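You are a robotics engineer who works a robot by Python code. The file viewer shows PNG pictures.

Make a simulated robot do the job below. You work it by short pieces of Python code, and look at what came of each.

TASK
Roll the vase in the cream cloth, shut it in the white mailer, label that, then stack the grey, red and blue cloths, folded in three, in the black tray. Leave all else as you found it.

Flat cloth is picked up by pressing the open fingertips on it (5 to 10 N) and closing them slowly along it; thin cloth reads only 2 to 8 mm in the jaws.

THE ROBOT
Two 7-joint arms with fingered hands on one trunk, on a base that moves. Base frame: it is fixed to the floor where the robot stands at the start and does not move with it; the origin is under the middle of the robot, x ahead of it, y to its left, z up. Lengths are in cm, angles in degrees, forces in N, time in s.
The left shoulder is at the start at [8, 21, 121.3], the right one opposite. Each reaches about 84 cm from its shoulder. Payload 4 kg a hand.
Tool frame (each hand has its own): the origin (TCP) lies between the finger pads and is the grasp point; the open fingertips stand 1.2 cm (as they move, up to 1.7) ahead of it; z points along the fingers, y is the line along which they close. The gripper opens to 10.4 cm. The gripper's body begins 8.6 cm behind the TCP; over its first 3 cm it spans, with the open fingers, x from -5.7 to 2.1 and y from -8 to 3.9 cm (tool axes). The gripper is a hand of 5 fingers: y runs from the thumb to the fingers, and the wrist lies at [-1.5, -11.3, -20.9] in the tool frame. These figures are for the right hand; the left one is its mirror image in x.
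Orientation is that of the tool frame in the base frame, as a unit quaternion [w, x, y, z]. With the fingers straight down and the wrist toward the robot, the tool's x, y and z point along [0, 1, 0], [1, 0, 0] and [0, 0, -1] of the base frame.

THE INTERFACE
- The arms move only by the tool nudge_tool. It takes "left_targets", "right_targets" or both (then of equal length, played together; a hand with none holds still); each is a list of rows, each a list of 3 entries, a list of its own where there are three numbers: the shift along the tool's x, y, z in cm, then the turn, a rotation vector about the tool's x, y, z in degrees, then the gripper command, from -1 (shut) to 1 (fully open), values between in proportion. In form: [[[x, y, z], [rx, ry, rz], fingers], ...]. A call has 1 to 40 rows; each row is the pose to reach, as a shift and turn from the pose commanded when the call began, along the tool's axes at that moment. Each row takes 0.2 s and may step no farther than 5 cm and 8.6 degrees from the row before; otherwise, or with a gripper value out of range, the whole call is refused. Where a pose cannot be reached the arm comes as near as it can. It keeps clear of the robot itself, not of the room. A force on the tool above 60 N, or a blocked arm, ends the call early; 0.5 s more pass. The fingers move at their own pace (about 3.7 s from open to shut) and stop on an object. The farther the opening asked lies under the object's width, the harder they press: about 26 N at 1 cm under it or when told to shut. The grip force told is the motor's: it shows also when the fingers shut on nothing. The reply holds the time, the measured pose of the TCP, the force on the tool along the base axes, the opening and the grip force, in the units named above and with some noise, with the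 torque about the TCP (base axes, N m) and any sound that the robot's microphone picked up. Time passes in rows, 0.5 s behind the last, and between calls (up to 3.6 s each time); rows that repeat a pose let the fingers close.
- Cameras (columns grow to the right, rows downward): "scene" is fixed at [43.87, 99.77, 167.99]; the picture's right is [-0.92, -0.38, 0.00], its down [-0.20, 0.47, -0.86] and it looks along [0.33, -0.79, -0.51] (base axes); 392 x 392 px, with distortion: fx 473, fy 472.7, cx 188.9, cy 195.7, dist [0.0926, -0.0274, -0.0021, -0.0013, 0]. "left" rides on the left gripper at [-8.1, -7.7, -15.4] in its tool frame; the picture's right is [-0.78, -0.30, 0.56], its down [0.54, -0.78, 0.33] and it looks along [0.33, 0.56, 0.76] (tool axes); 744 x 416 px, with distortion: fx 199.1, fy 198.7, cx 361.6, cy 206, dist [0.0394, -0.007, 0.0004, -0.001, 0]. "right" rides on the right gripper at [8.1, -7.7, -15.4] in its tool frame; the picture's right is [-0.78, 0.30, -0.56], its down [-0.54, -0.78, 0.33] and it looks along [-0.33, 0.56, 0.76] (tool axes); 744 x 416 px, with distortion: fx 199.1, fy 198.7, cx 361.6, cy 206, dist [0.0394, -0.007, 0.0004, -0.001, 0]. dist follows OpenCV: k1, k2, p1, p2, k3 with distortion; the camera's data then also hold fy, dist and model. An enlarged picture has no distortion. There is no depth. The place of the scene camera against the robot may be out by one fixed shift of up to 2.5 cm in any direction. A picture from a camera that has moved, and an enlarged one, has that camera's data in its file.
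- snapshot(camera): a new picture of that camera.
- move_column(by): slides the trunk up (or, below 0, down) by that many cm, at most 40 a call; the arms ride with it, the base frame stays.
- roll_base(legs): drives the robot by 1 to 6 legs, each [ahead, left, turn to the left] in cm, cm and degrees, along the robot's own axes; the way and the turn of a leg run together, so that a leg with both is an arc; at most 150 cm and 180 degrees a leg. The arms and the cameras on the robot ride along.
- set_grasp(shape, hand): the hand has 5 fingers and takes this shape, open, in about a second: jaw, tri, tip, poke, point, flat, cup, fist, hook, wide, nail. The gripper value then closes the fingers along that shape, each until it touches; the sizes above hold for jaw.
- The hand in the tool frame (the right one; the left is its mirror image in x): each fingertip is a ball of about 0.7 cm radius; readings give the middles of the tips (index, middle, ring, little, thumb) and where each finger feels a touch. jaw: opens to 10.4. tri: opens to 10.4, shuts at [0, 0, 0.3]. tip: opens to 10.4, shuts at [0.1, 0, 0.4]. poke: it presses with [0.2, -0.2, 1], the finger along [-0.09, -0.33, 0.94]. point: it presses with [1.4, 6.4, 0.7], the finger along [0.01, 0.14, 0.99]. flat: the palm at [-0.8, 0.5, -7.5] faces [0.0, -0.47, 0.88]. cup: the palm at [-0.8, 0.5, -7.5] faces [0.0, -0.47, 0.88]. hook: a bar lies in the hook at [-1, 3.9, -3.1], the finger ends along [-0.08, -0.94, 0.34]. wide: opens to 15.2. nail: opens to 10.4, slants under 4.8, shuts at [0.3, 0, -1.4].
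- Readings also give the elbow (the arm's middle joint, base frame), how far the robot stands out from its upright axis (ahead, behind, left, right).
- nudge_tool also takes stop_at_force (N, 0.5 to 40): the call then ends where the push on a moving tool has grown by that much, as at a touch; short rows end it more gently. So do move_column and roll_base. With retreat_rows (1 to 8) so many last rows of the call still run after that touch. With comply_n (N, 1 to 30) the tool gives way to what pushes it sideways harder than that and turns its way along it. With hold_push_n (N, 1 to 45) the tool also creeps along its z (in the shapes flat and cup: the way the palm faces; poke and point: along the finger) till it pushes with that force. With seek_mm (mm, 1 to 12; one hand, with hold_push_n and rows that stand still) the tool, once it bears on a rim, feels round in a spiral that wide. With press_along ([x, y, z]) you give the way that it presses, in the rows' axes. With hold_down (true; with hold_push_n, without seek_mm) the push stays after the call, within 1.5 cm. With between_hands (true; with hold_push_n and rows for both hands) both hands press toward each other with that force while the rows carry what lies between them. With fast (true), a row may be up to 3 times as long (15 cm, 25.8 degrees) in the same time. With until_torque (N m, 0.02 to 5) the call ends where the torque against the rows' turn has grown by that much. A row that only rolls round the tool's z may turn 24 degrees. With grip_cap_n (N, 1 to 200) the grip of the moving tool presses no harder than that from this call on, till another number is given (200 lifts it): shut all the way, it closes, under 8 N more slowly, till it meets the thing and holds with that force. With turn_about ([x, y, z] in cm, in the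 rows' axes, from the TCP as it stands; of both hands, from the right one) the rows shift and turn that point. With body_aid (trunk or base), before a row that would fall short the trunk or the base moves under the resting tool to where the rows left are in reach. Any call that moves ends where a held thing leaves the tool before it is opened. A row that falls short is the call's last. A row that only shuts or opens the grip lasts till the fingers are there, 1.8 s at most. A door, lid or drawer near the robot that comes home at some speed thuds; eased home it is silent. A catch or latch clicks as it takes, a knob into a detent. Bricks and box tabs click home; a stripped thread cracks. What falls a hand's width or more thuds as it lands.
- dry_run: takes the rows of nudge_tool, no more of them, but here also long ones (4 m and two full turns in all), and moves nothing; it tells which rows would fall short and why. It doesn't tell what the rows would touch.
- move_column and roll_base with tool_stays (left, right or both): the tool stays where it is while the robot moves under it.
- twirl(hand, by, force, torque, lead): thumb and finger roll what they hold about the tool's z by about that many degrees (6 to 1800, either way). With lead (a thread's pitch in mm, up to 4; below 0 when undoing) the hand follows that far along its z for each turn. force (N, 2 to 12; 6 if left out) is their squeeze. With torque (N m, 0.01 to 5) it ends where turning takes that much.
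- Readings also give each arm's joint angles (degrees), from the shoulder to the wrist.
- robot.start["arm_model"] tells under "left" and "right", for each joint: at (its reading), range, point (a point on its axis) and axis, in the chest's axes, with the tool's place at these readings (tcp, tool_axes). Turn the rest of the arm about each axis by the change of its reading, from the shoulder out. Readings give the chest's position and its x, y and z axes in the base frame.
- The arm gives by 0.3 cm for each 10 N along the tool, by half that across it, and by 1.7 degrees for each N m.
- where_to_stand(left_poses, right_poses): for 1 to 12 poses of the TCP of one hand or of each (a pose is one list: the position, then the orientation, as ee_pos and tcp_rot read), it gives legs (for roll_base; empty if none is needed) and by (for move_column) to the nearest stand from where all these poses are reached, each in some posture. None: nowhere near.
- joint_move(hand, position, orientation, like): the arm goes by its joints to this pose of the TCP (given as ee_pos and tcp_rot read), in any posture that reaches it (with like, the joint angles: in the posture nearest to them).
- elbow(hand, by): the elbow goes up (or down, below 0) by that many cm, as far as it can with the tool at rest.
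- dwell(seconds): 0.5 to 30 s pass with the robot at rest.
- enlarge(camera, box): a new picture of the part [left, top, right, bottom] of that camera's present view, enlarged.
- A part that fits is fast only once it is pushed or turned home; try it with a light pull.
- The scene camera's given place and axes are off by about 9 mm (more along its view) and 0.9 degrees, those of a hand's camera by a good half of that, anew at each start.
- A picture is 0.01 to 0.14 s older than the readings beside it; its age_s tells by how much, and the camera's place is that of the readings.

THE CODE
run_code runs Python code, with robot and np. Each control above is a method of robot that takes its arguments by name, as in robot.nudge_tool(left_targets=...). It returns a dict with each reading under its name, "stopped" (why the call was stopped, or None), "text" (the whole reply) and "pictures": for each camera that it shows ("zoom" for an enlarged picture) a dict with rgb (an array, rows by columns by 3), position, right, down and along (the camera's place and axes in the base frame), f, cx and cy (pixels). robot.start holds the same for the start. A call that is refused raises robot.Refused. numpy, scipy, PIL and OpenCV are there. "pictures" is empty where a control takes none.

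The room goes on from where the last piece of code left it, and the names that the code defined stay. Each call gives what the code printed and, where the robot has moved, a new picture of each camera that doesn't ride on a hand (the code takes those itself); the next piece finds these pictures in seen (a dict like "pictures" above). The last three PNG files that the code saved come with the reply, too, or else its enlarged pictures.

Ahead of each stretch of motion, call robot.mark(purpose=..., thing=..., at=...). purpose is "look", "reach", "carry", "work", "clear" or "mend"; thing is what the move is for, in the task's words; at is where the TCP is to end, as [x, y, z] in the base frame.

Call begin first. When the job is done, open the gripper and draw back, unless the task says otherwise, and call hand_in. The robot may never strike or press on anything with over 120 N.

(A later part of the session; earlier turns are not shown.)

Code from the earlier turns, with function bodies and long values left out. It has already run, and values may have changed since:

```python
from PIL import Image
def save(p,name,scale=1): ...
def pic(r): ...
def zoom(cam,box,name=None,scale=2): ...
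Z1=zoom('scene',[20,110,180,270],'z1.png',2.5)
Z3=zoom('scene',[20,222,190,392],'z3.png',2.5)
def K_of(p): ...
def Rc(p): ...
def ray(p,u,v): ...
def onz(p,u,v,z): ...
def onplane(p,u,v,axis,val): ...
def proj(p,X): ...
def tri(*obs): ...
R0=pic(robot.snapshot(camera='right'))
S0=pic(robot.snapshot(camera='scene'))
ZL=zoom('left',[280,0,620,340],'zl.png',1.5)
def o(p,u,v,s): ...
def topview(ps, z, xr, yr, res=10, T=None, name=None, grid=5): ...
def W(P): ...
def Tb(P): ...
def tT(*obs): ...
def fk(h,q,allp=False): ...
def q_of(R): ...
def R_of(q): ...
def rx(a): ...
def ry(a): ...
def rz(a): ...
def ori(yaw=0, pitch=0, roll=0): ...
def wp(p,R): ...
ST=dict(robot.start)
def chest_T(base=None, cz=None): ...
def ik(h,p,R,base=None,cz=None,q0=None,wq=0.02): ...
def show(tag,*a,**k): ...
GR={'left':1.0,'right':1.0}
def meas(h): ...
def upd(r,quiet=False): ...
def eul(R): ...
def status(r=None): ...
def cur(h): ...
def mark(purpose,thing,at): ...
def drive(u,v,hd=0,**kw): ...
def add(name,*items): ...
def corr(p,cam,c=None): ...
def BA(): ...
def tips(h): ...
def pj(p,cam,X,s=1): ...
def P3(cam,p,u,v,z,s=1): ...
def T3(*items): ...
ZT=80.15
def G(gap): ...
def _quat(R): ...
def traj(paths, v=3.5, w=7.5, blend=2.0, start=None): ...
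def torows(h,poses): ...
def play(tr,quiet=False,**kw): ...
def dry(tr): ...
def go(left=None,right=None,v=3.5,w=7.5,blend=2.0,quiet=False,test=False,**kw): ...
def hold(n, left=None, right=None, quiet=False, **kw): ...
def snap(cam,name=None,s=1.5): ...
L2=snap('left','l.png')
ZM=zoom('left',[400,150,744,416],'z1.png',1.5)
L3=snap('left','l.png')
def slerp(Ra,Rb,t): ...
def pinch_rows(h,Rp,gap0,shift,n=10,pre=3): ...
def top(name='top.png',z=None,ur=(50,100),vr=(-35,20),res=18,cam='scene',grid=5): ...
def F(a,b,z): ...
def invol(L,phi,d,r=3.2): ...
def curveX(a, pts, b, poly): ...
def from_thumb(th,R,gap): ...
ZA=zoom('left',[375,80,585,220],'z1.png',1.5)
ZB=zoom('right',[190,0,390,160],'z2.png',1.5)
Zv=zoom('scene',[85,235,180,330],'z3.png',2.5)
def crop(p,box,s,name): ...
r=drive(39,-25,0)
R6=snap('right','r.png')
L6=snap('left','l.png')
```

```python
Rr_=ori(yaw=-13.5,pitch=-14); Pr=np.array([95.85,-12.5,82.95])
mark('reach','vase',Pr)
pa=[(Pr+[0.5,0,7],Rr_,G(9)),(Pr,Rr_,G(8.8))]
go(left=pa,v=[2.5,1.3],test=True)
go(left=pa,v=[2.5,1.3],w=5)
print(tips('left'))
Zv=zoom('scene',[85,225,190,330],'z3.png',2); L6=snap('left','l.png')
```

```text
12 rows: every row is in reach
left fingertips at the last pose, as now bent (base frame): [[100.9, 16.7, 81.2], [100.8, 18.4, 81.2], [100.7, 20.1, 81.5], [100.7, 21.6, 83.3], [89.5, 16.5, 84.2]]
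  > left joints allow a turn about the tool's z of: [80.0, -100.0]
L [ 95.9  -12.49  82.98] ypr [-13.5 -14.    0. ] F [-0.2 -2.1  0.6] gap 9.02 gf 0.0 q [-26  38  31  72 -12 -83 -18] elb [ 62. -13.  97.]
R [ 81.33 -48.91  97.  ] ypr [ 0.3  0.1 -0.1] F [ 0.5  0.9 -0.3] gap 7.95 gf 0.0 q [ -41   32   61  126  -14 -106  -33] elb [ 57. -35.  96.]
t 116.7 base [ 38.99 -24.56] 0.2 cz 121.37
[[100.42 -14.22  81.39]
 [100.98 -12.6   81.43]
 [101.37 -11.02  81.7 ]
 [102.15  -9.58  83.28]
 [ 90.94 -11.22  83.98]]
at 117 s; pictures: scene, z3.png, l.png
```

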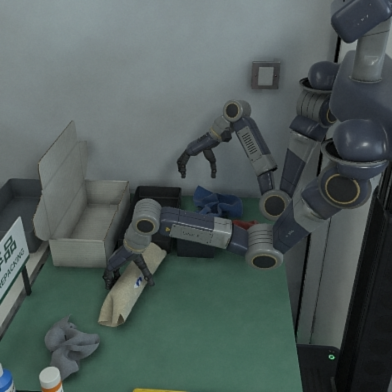

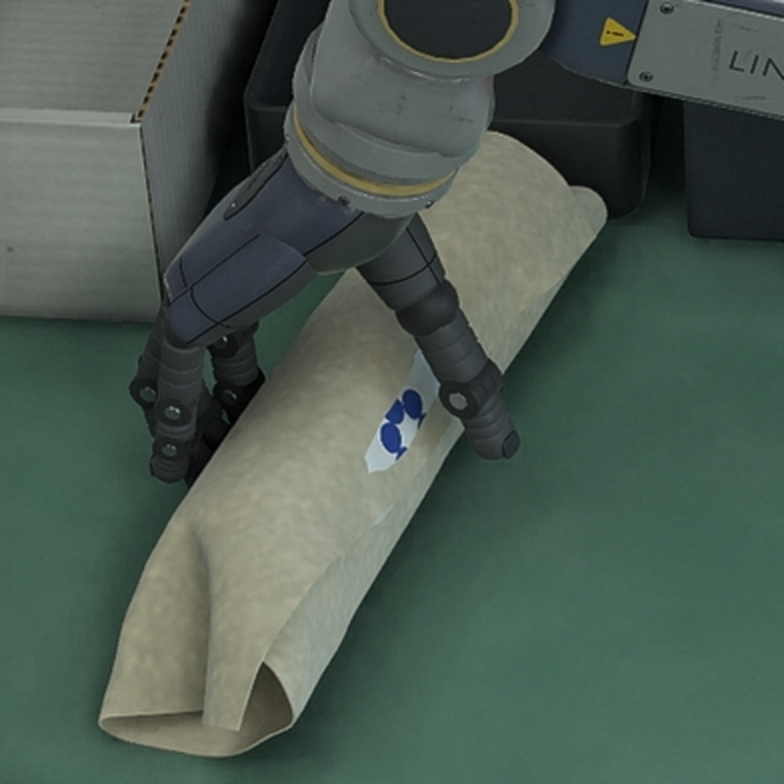

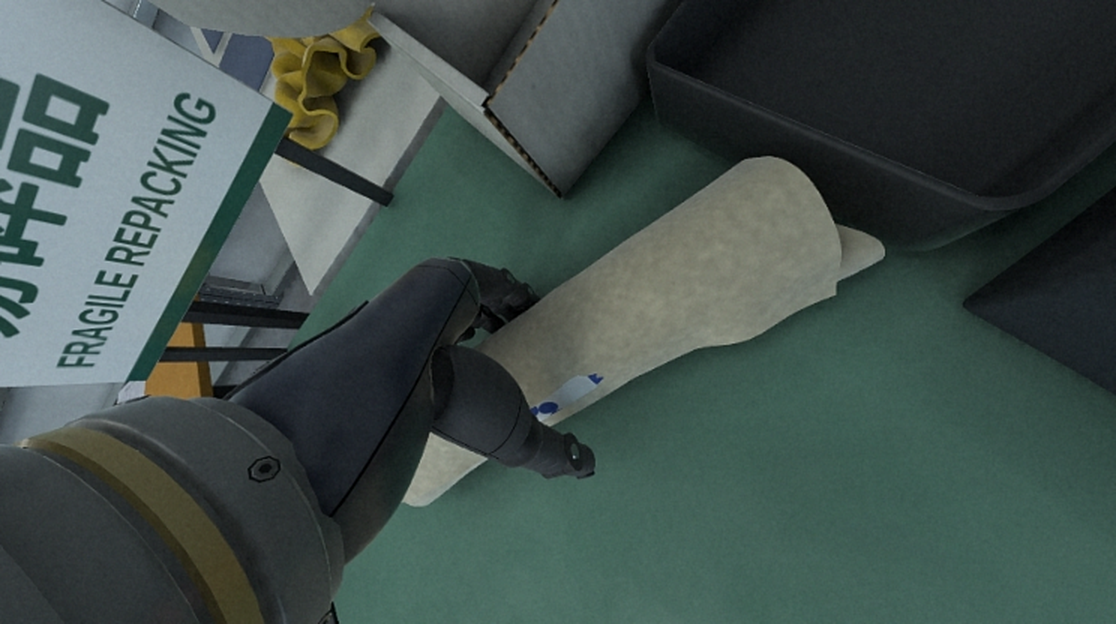

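```python
hold(4,left=[G(7.5),G(6),G(4),-1],grip_cap_n=20)
print(ST['left_fingertips'])
mark('carry','vase',[113,-38.4,83.5])
p,R=cur('left')
go(left=[(p+[0,0.5,5],R,None)],v=1.2)
print(ST['left_fingertips'])
Zv=zoom('scene',[85,215,190,320],'z3.png',2); L6=snap('left','l.png'); R6=snap('right','r.png')
```

```text
> left_touch: [[-0.58, 3.14, 0.29], -, -, -, [-0.07, -3.05, 0.21]]
  > left joints allow a turn about the tool's z of: [80.0, -100.0]
L [ 95.9  -12.46  82.97] ypr [-13.5 -13.9   0.1] F [-0.1 -1.3  1.8] gap 5.63 gf 20.2 q [-26  38  31  72 -12 -82 -18] elb [ 62. -13.  97.]
R [ 81.32 -48.91  97.  ] ypr [ 0.3  0.1 -0.1] F [ 0.5  0.9 -0.4] gap 7.95 gf 0.1 q [ -41   32   61  126  -14 -106  -33] elb [ 57. -35.  96.]
t 119.4 base [ 38.99 -24.56] 0.2 cz 121.37
[[-0.59, 3.54, 0.46], [1.08, 3.71, 0.42], [2.77, 3.61, 0.04], [4.21, 3.2, -1.23], [-0.1, -3.81, 0.27]]
  > left_touch: [[-0.56, 3.13, 0.28], -, -, -, [-0.1, -3.15, 0.26]]
  > left joints allow a turn about the tool's z of: [90.0, -110.0]
L [ 95.85 -11.95  87.9 ] ypr [-13.5 -14.    0.2] F [ 0.3  0.  -4.5] gap 5.57 gf 20.3 q [-26  42  32  76 -14 -90 -19] elb [ 63. -13.  98.]
R [ 81.34 -48.9   96.99] ypr [ 0.3  0.1 -0.1] F [ 0.5  0.9 -0.2] gap 7.95 gf 0.0 q [ -41   32   61  127  -14 -106  -33] elb [ 57. -35.  96.]
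t 121.3 base [ 38.99 -24.56] 0.2 cz 121.42
[[-0.59, 3.54, 0.46], [1.08, 3.71, 0.42], [2.73, 3.54, 0.07], [4.22, 3.06, -1.27], [-0.22, -3.8, 0.34]]
at 121 s; pictures: scene, z3.png, l.png, r.png
```

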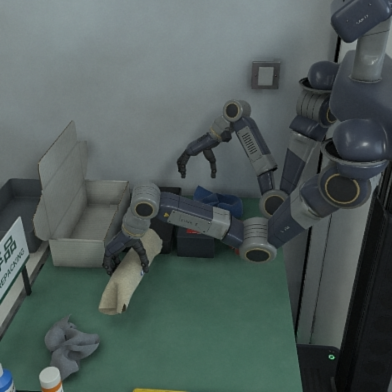

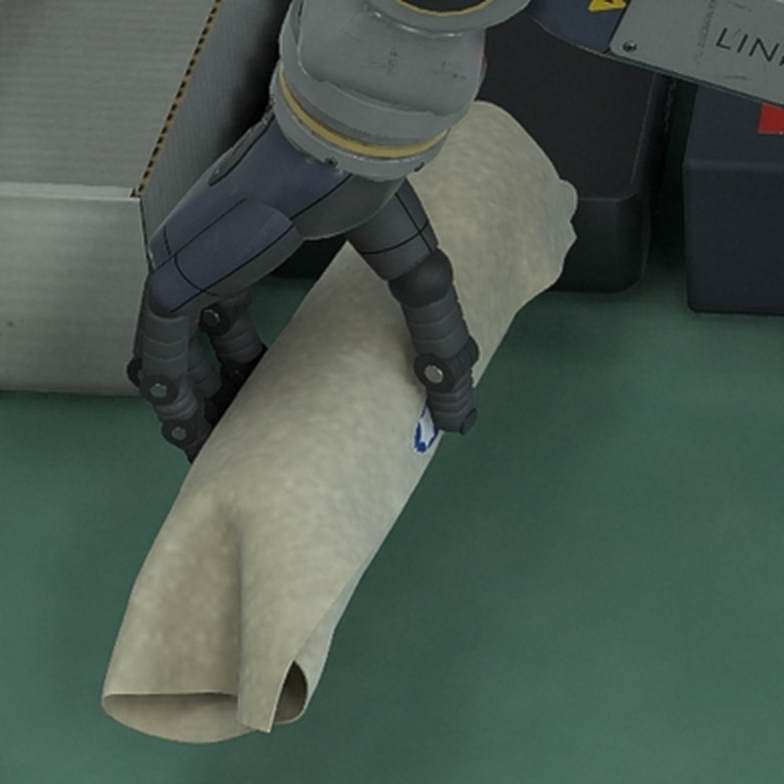

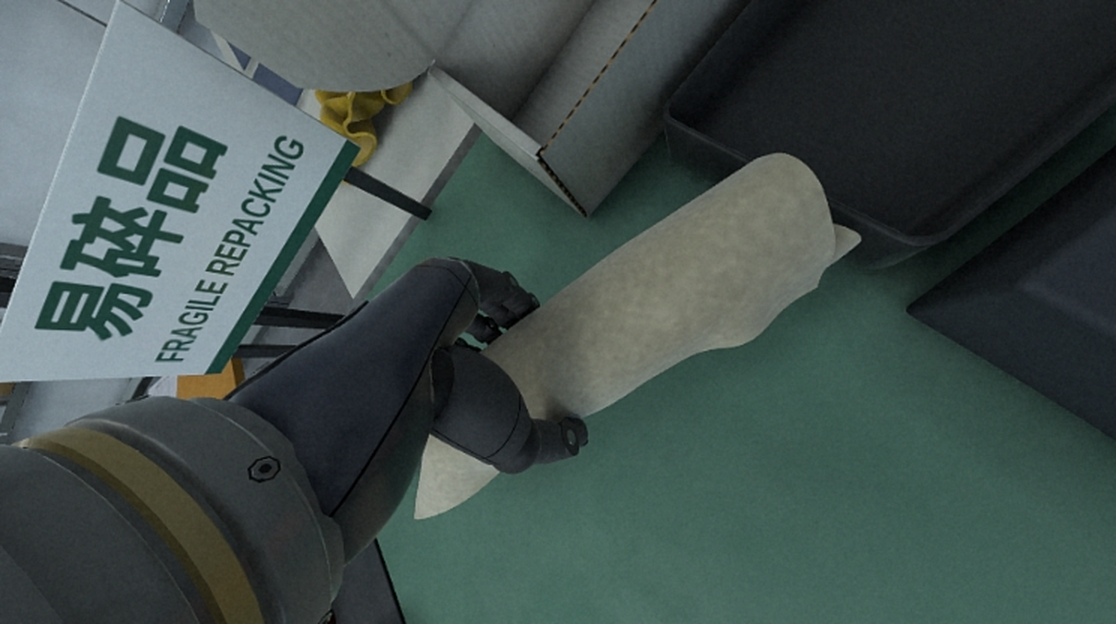

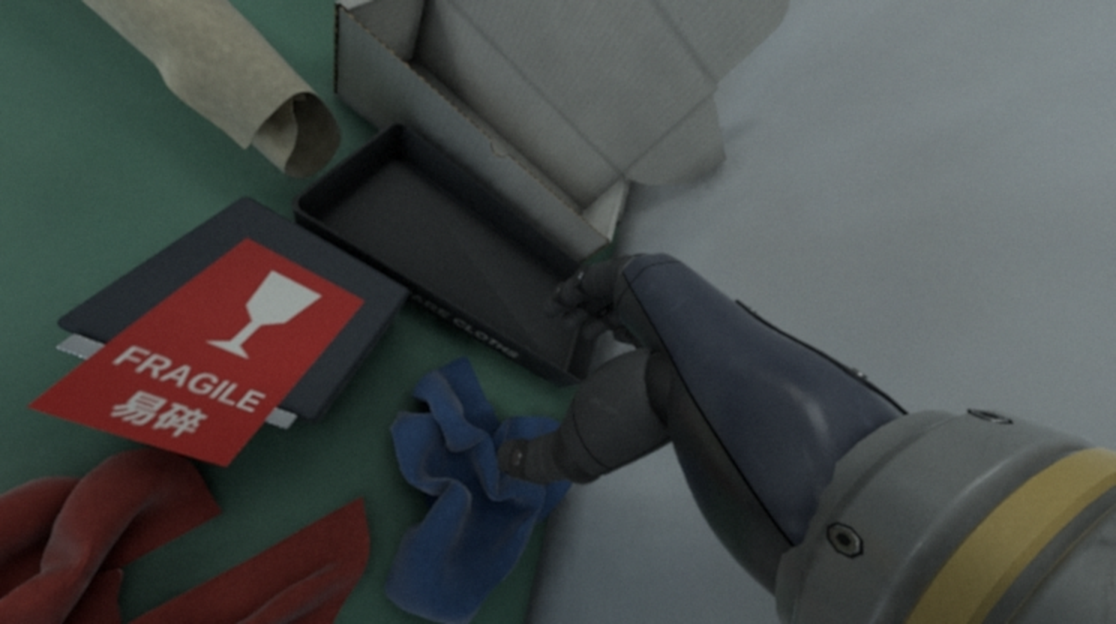

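```python
Rb=ori(yaw=0,pitch=11)
p,R=cur('left')
go(left=[(p+[0,0,7],slerp(R,Rb,.3),None),([96,-20,97.5],Rb,None)],v=2,w=4,quiet=True)
drive(48,-24.6,0)
Pb=np.array([113.0,-38.3,83.4])
pa=[(Pb+[0,0,13.5],Rb,None),(Pb+[0,0,11.5],Rb,None)]
go(left=pa,v=2,test=True)
go(left=pa,v=2)
Zv=zoom('scene',[30,130,170,270],'z3.png',2.5); L6=snap('left','l.png'); R6=snap('right','r.png')
```

```text
> left_touch: [[-0.6, 2.96, 0.32], -, -, -, [-0.26, -3.14, 0.13]]
L [104.88 -20.17  97.37] ypr [-0.3 11.  -0. ] F [ 0.9 -0.2 -1.4] gap 5.57 gf 20.2 q [-43  36  27  96 -26 -80   6] elb [ 67. -16.  96.]
R [ 90.06 -49.11  96.94] ypr [ 0.1 -0.  -0.2] F [ 0.3  0.6 -0.4] gap 7.95 gf 0.1 q [ -41   32   61  127  -14 -107  -33] elb [ 66. -35.  96.]
t 127.9 base [ 47.9  -24.95] -0.3 cz 121.36
13 rows: every row is in reach
left fingertips at the last pose, as now bent (base frame): [[122.8, -2.1, 95.3], [122.4, -0.4, 95.3], [121.7, 1.0, 95.7], [120.7, 2.3, 96.8], [115.8, -3.9, 94.0]]
  > left_touch: [[-0.56, 3.04, 0.22], -, -, -, [-0.21, -3.13, 0.24]]
  > left joints allow a turn about the tool's z of: [90.0, -40.0]
L [112.89 -38.37  94.98] ypr [ 0.1 11.3  0.1] F [ 1.1 -0.8 -1.5] gap 5.57 gf 20.4 q [-45  59  18  46 -42 -63  35] elb [ 73. -22. 104.]
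R [ 89.91 -49.17  96.97] ypr [ 0.1  0.1 -0.1] F [ 0.4  0.1 -0.3] gap 7.95 gf 0.0 q [ -41   32   61  127  -14 -107  -33] elb [ 66. -35.  96.]
t 131.6 base [ 47.85 -24.94] -0.3 cz 121.36
at 132 s; pictures: scene, z3.png, l.png, r.png
```

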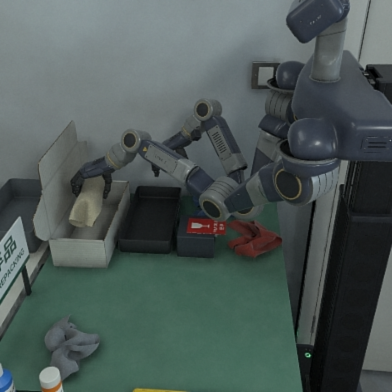

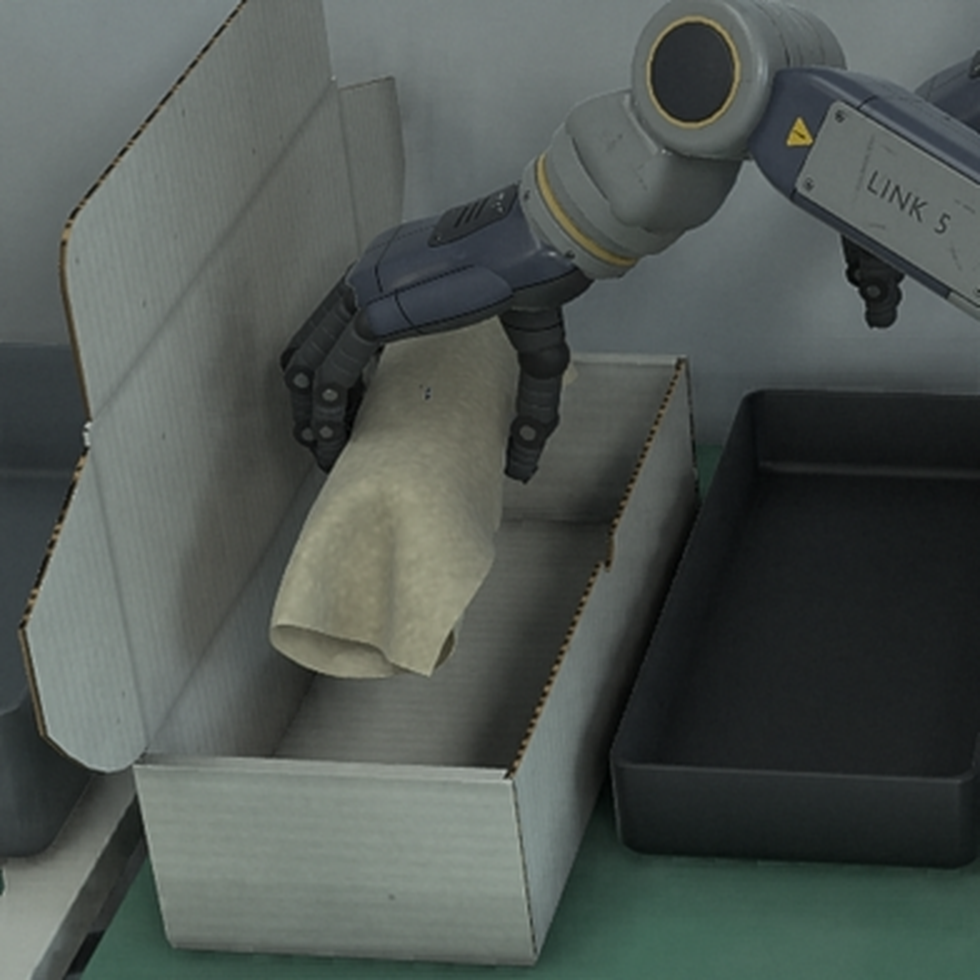

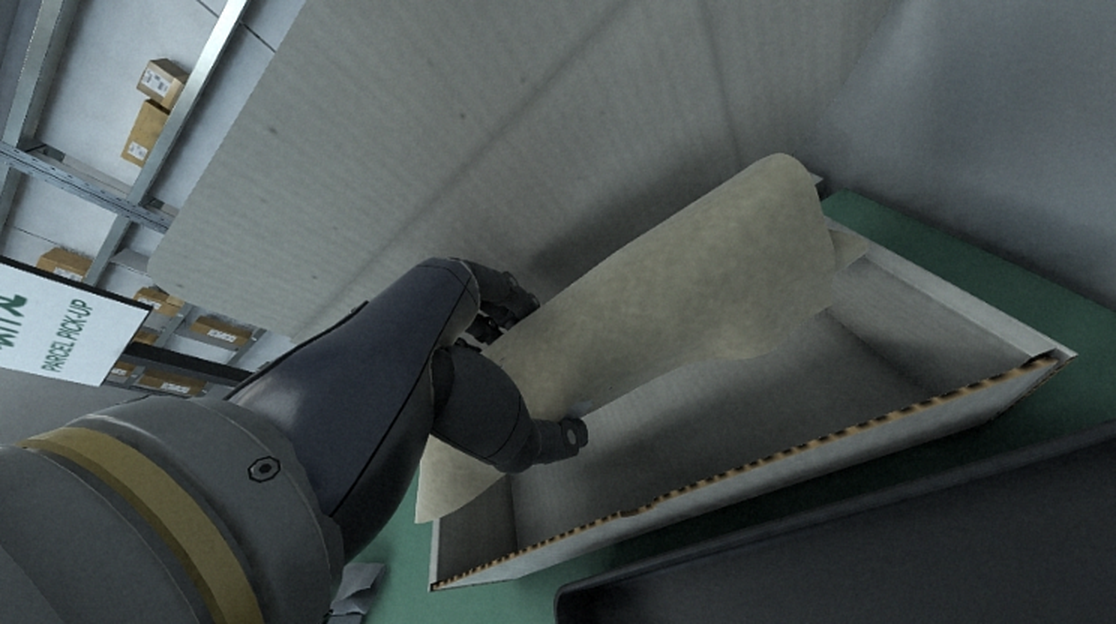

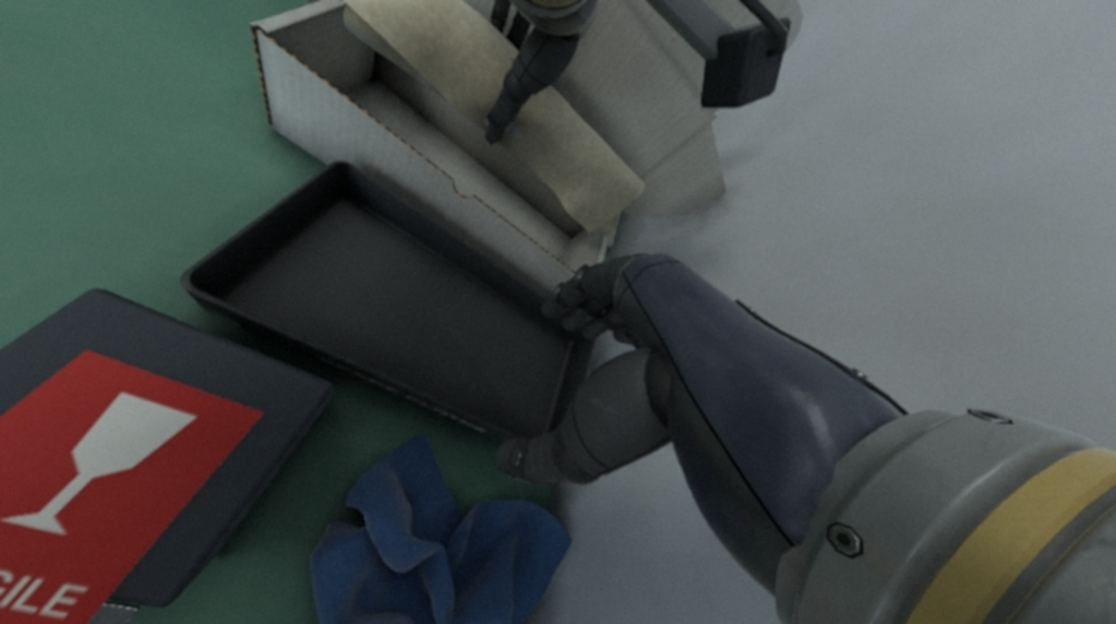

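```python
print('left tail',T3(('left',L6,416,522,1.5),('scene',Zv,431,675,2.5)))
print('right inner',T3(('left',L6,866,243,1.5),('right',R6,588,232,1.5)))
print('right tail corner',T3(('left',L6,829,305,1.5),('right',R6,565,208,1.5)))
print('box nl',T3(('left',L6,431,589,1.5),('scene',Zv,509,778,2.5),('right',R6,251,23,1.5)))
print('box nr',T3(('left',L6,1074,355,1.5),('scene',Zv,687,357,2.5)), 'inner', P3('left',L6,1040,357,89.9,1.5),P3('left',L6,865,256,89.9,1.5),P3('left',L6,438,583,89.9,1.5))
print('left end far',P3('scene',Zv,271,635,95,2.5))
```

```text
left tail (array([108.97, -23.63,  92.75]), [0.13, 0.13])
right inner (array([112.46, -54.2 ,  90.62]), [1.62, 1.62])
right tail corner (array([109.34, -49.73,  93.28]), [2.06, 2.06])
box nl (array([105.49, -21.17,  89.52]), [0.31, 0.13, 0.29])
box nr (array([105.77, -57.13,  88.89]), [0.12, 0.12]) inner [106.01 -55.96  89.9 ] [112.6  -55.83  89.9 ] [105.74 -22.82  89.9 ]
left end far [114.76 -22.58  95.  ]
at 132 s; pictures: none, as the robot has not moved
```

```python
print(pj(Zv,'scene',tips('left'),2.5)); print(pj(R6,'right',tips('left'),1.5))
print(pj(L6,'left',[[105.2,-21.1,89.85],[105.3,-55.8,89.85],[120.5,-55.7,89.85]],1.5))
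print(pj(Zv,'scene',[[105.2,-21.1,89.85],[105.3,-55.8,89.85],[120.5,-21.1,89.85]],2.5))
print(pj(R6,'right',[[105.2,-21.1,89.85],[105.3,-55.8,89.85],[120.5,-55.7,89.85],[83.15,-37.5,87.7],[82.9,-29.9,87.7]],1.5))
```

```text
[[348.95 421.49]
 [334.01 439.11]
 [327.17 452.46]
 [324.85 445.92]
 [511.76 458.49]]
[[533.28  94.35]
 [520.89  79.68]
 [507.86  63.56]
 [498.86  39.05]
 [497.87 135.33]]
[[ 422.12  599.4 ]
 [1059.83  375.93]
 [ 757.42  194.4 ]]
[[512.04 774.77]
 [687.13 353.45]
 [137.7  756.07]]
[[250.71  23.  ]
 [593.67 288.55]
 [614.89 209.14]
 [260.53 411.07]
 [ 75.99 350.91]]
at 132 s; pictures: none, as the robot has not moved
```

```python
Pb=np.array([113.3,-39.0,83.4])
go(left=[(Pb+[0,0,9.5],Rb,None),(Pb+[0,0,1.8],Rb,None)],v=1.2,quiet=True)
go(left=[(Pb+[0,0,-0.5],Rb,None)],v=0.35,blend=1,stop_at_force=5)
Zv=zoom('scene',[30,130,170,270],'z3.png',2.5); L6=snap('left','l.png')
```

```text
> left_touch: [[-0.58, 2.95, 0.21], -, -, -, [-0.22, -3.12, 0.26]]
  > left joints allow a turn about the tool's z of: [70.0, -20.0]
L [113.24 -39.08  83.27] ypr [-0.1 11.5  0. ] F [ 3.3 -0.3  1.5] gap 5.52 gf 20.1 q [-42  56  14  28 -48 -47  52] elb [ 73. -20. 103.]
R [ 89.88 -49.16  96.99] ypr [ 0.1  0.1 -0.1] F [ 0.4  0.1 -0.3] gap 7.95 gf 0.1 q [ -41   32   61  127  -14 -107  -33] elb [ 66. -35.  96.]
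t 136.2 base [ 47.85 -24.94] -0.3 cz 121.37
at 136 s; pictures: scene, z3.png, l.png
```

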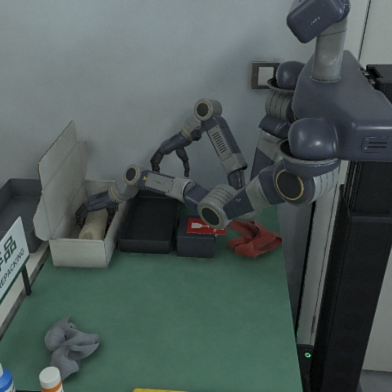

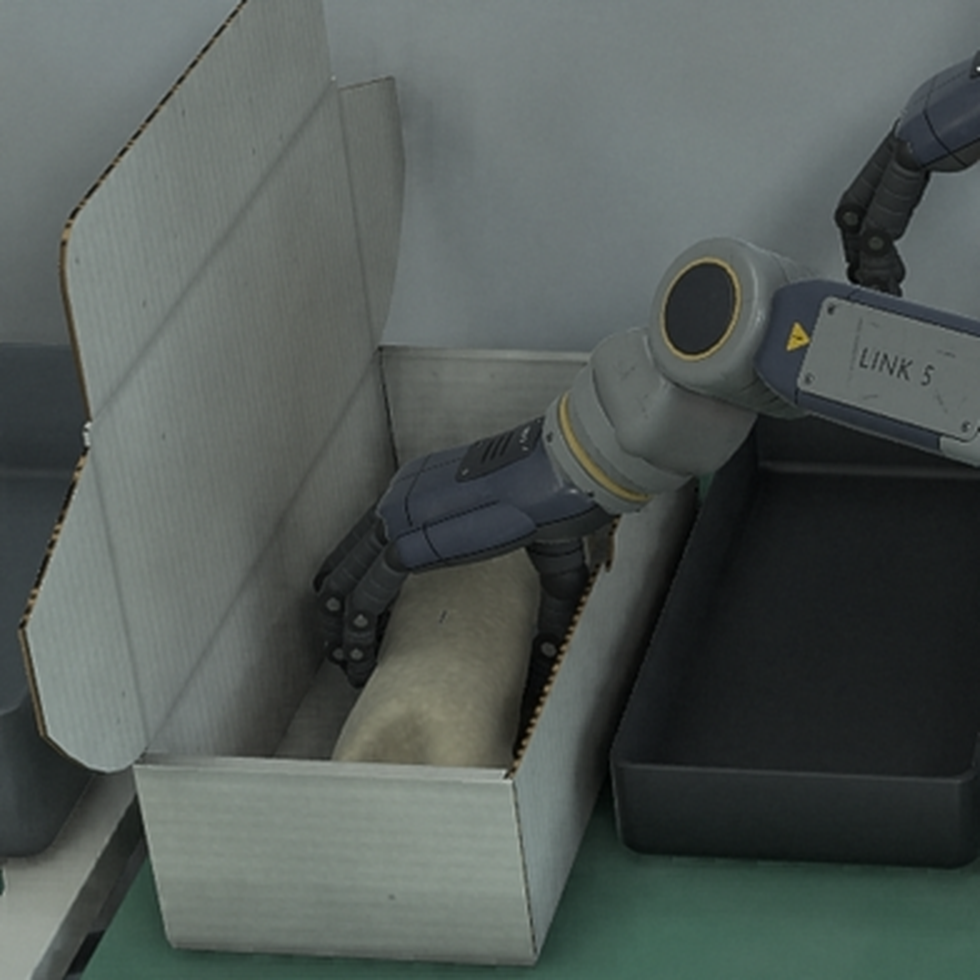

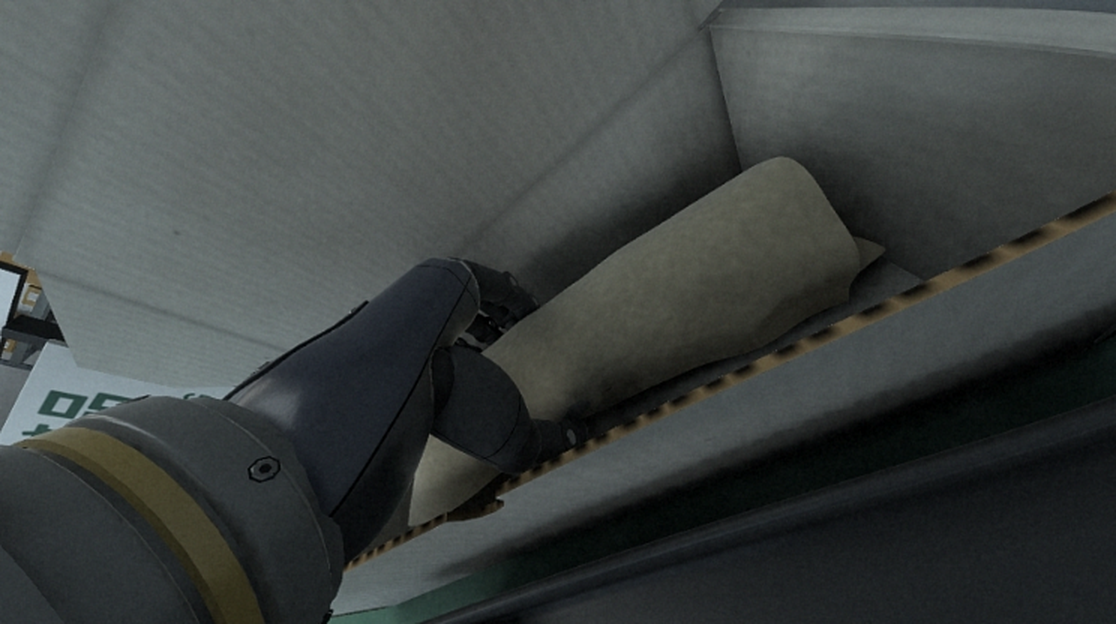

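```python
mark('clear','vase',[106,-22,101])
p,R=cur('left')
go(left=[(p+[0,0,0.3],R,G(6.5))],v=0.2,blend=1,quiet=True)
hold(2,left=[G(7.2),G(7.6)],quiet=True)
go(left=[([113.0,-39,88],R,None),([112,-38,95],R,None),([105,-22,101],ori(pitch=20),G(5))],v=[1.2,2,2.5])
Zv=zoom('scene',[30,130,170,270],'z3.png',2.5); L6=snap('left','l.png'); R6=snap('right','r.png')
```

```text
> left joints allow a turn about the tool's z of: [220.0, -160.0]
L [104.92 -22.05 101.06] ypr [-0.1 19.7  0.2] F [ 1.  -0.8 -1.2] gap 4.96 gf 0.0 q [-43  34  20 100 -29 -76  12] elb [ 66. -15.  96.]
R [ 89.9  -49.13  96.99] ypr [ 0.1  0.1 -0.1] F [ 0.8  0.2 -0.2] gap 7.95 gf 0.1 q [ -41   32   61  126  -14 -106  -33] elb [ 66. -35.  96.]
t 143.7 base [ 47.85 -24.94] -0.3 cz 121.41
at 144 s; pictures: scene, z3.png, l.png, r.png
```

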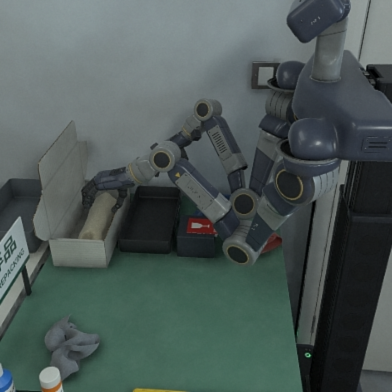

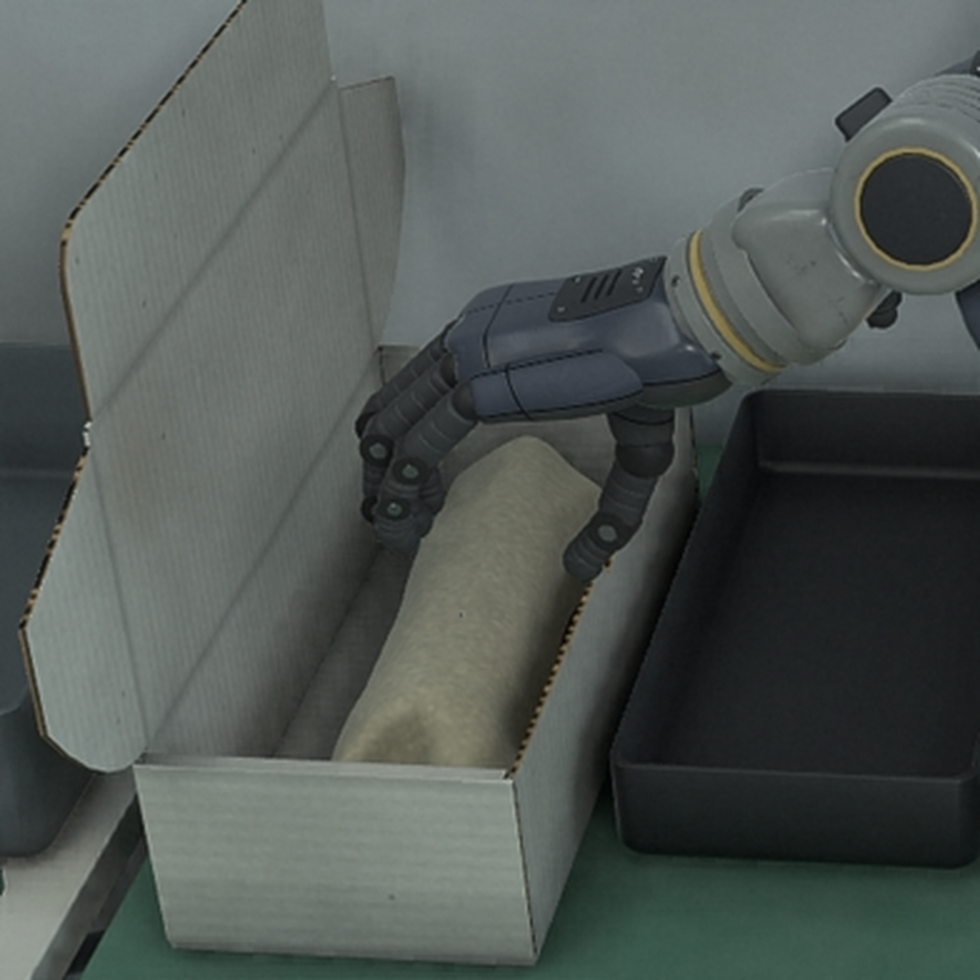

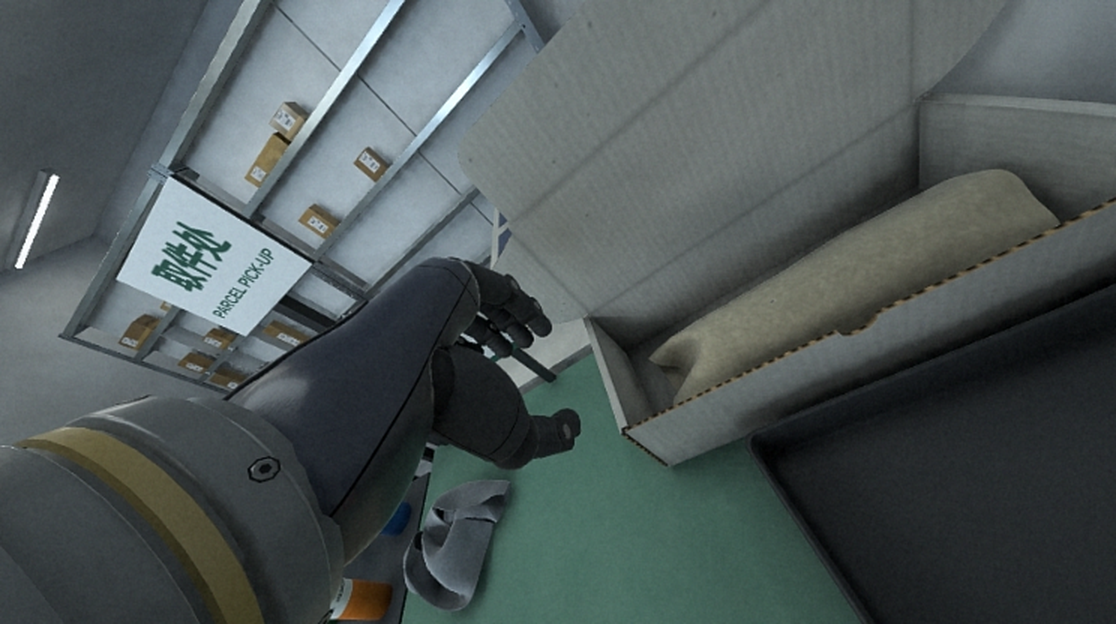

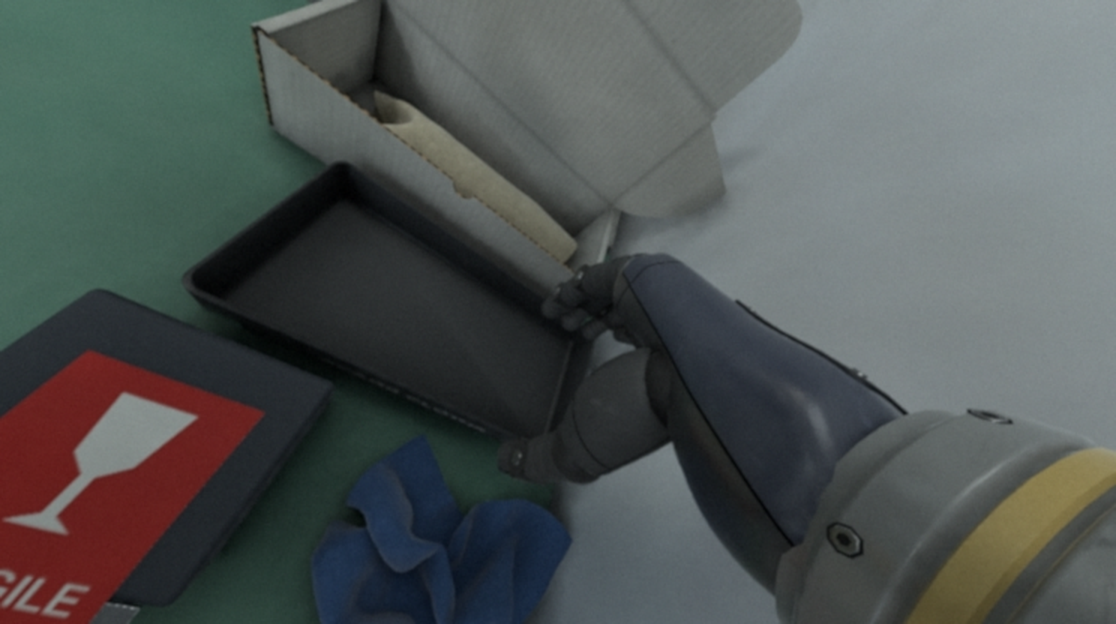

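```python
print('sign lower right',T3(('left',L2,624,288,1.5),('left',L3,596,257,1.5),('scene',Z1,62,903,2.5)))
print('sign upper right',T3(('left',L2,698,229,1.5),('left',L3,684,187,1.5),('scene',Z1,7,650,2.5)))
print('post foot',P3('scene',Z3,53,421,ZT,2.5))
print('left cam now',pj(L6,'left',[[105.2,-21.1,89.85],[120.5,-21.1,89.85],[120.5,-55.7,89.85],[120.53,-22.07,103.96],[120.49,-13.85,100.82]],1.5))
print('right cam now',pj(R6,'right',[[105.2,-21.1,89.85],[120.45,-55.2,89.9],[120.55,-54.3,104.5],[120.59,-62.9,100.9]],1.5))
print('L tips in scene',pj(Zv,'scene',tips('left'),2.5))
ZA=zoom('left',[280,80,460,300],'z1.png',1.5); ZB=zoom('right',[330,0,560,200],'z2.png',1.5)
Zw=zoom('scene',[140,120,240,220],'z3.png',2.5); print('R tips in scene',pj(Zw,'scene',tips('right'),2.5))
```

```text
sign lower right (array([122.18, -11.62,  90.71]), [0.36, 0.15, 0.32])
sign upper right (array([122.5 , -12.07, 102.91]), [0.23, 0.21, 0.05])
post foot [123.05  -8.65  80.15]
left cam now [[618.53 438.12]
 [581.88 320.61]
 [925.31 100.01]
 [510.04 235.92]
 [475.4  300.84]]
right cam now [[251.68  23.52]
 [612.76 207.1 ]
 [712.88 114.83]
 [724.54 192.96]]
L tips in scene [[416.8  495.24]
 [405.1  517.47]
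 [394.09 533.16]
 [385.44 523.14]
 [572.58 556.84]]
R tips in scene [[159.65 528.75]
 [164.99 507.15]
 [169.93 475.5 ]
 [170.46 408.75]
 [448.26 530.05]]
at 144 s; pictures: z1.png, z2.png, z3.png
```

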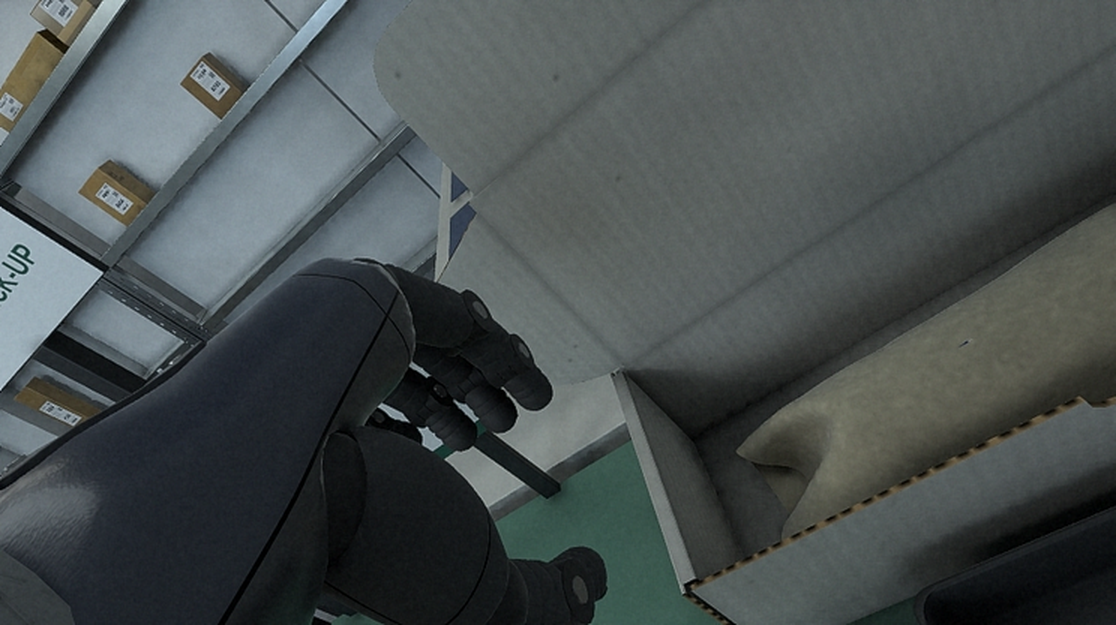

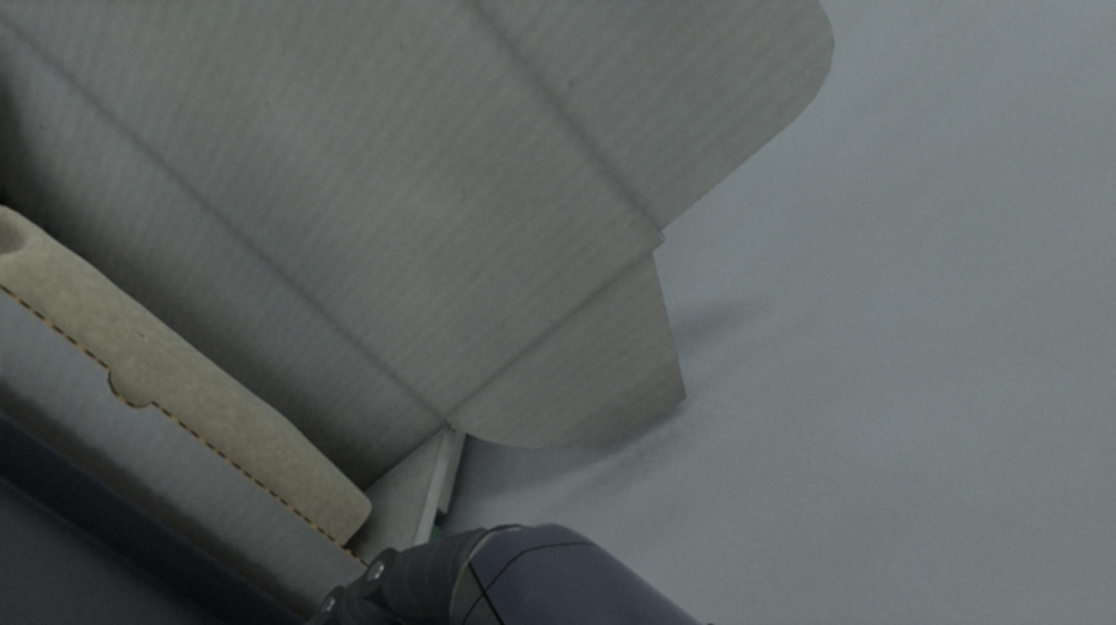

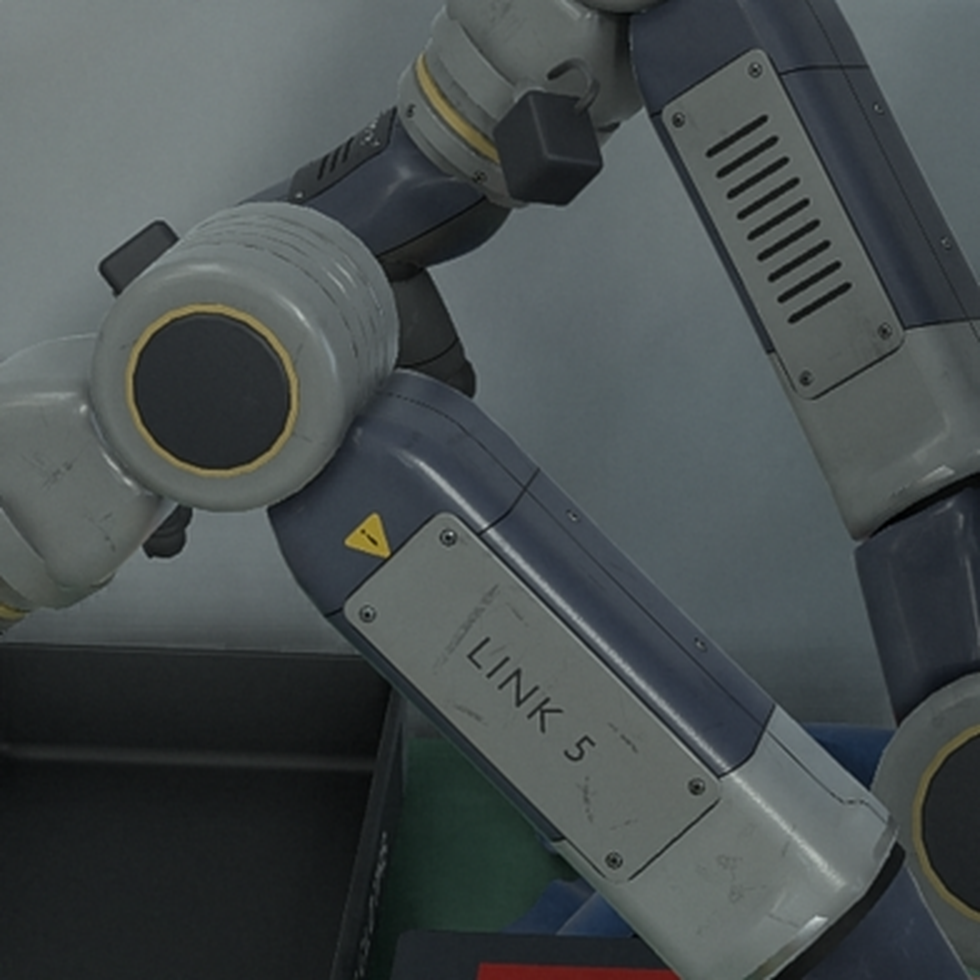

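```python
VC_=-38.35
IDX={'right':np.array([0.59,5.8,0.36]),'left':np.array([-0.59,5.8,0.36])}
def both(u,b,z,yaw,pitch=-4,g=1.0,dl=(0.3,-0.4,0),dr=(0.3,0,0)):
    # index tip at distance b from the box's middle; yaw>0 turns the fingers outward
    out={}
    for h,s,d in(('left',1,dl),('right',-1,dr)):
        R=ori(yaw=s*yaw,pitch=pitch); out[h]=(np.array([u,VC_+s*b,z])+d-R@IDX[h],R,g)
    return out
def go2(lst,**kw): return go(left=[x['left'] for x in lst],right=[x['right'] for x in lst],**kw)
lst=[both(114,19.3,105.5,12,0),both(123.3,19.3,105.3,12)]
mark('reach','white mailer',both(123.3,19.3,98,12)['left'][0])
go2(lst,v=[2.5,1.8],test=True)
for h in('left','right'): show(h,h,*both(123.3,19.3,98,12)[h][:2],q0=np.array(ST[h+'_joint angles']))
```

```text
17 rows: every row is in reach
left fingertips at the last pose, as now bent (base frame): [[121.4, 17.3, 105.6], [120.5, 18.8, 105.6], [119.8, 20.2, 105.9], [119.4, 21.7, 107.1], [115.5, 14.7, 106.1]]
right fingertips at the last pose, as now bent (base frame): [[134.0, -17.8, 105.3], [134.3, -19.5, 105.3], [134.5, -21.2, 105.6], [134.9, -22.7, 107.2], [124.8, -19.3, 106.1]]
left [-25.  70.  21.  41. -33. -77.  22.] err 0.0 0.0 elb [ 80.3 -16.3 109.4] wr [107.9 -20.7 120.4]
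right [ -5.  71.  43.  47. -34. -75. -15.] err 0.0 0.0 elb [ 83.2 -42.4 110.4] wr [107.9 -56.4 120.4]
at 144 s; pictures: scene
```

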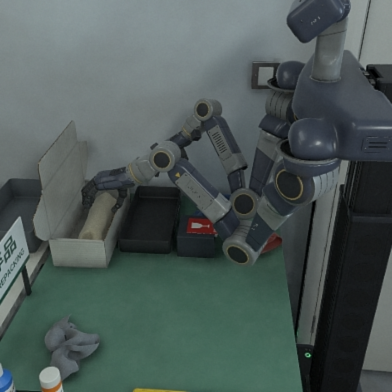

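```python
go2([both(117.5,19.3,105.4,12,-3)],v=2.5)
print(tips('left'),tips('right'))
Zv=zoom('scene',[10,80,170,240],'z3.png',2.5); L6=snap('left','l.png'); R6=snap('right','r.png')
print('left cam now',pj(L6,'left',[[120.43,-22.53,104.63],[120.5,-21.1,89.85]],1.5))
print('right cam now',pj(R6,'right',[[120.55,-54.3,104.5],[120.45,-55.2,89.9]],1.5))
```

```text
> left joints allow a turn about the tool's z of: [100.0, -60.0]
  > right joints allow a turn about the tool's z of: [90.0, -80.0]
L [111.92 -20.17 106.19] ypr [11.9 -2.9  0. ] F [-0.8 -0.9 -0.8] gap 10.19 gf 0.1 q [-31  68  22  64 -36 -94  15] elb [ 78. -19. 108.]
R [112.05 -57.05 106.04] ypr [-12.1  -3.2  -0. ] F [ 0.1 -1.2 -1.8] gap 10.3 gf 0.1 q [-10  72  43  68 -35 -91 -22] elb [ 83. -40. 111.]
t 146.8 base [ 47.85 -24.94] -0.3 cz 121.44
[[117.71 -19.57 105.59]
 [117.43 -17.88 105.45]
 [117.09 -16.27 105.9 ]
 [116.46 -14.9  107.72]
 [106.03 -21.43 106.26]] [[117.75 -57.59 105.35]
 [117.57 -59.44 105.3 ]
 [117.25 -61.03 105.75]
 [116.84 -62.4  107.57]
 [106.25 -55.82 106.17]]
left cam now [[562.9  258.02]
 [613.67 317.01]]
right cam now [[520.   249.12]
 [465.01 310.95]]
at 147 s; pictures: scene, z3.png, l.png, r.png
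```

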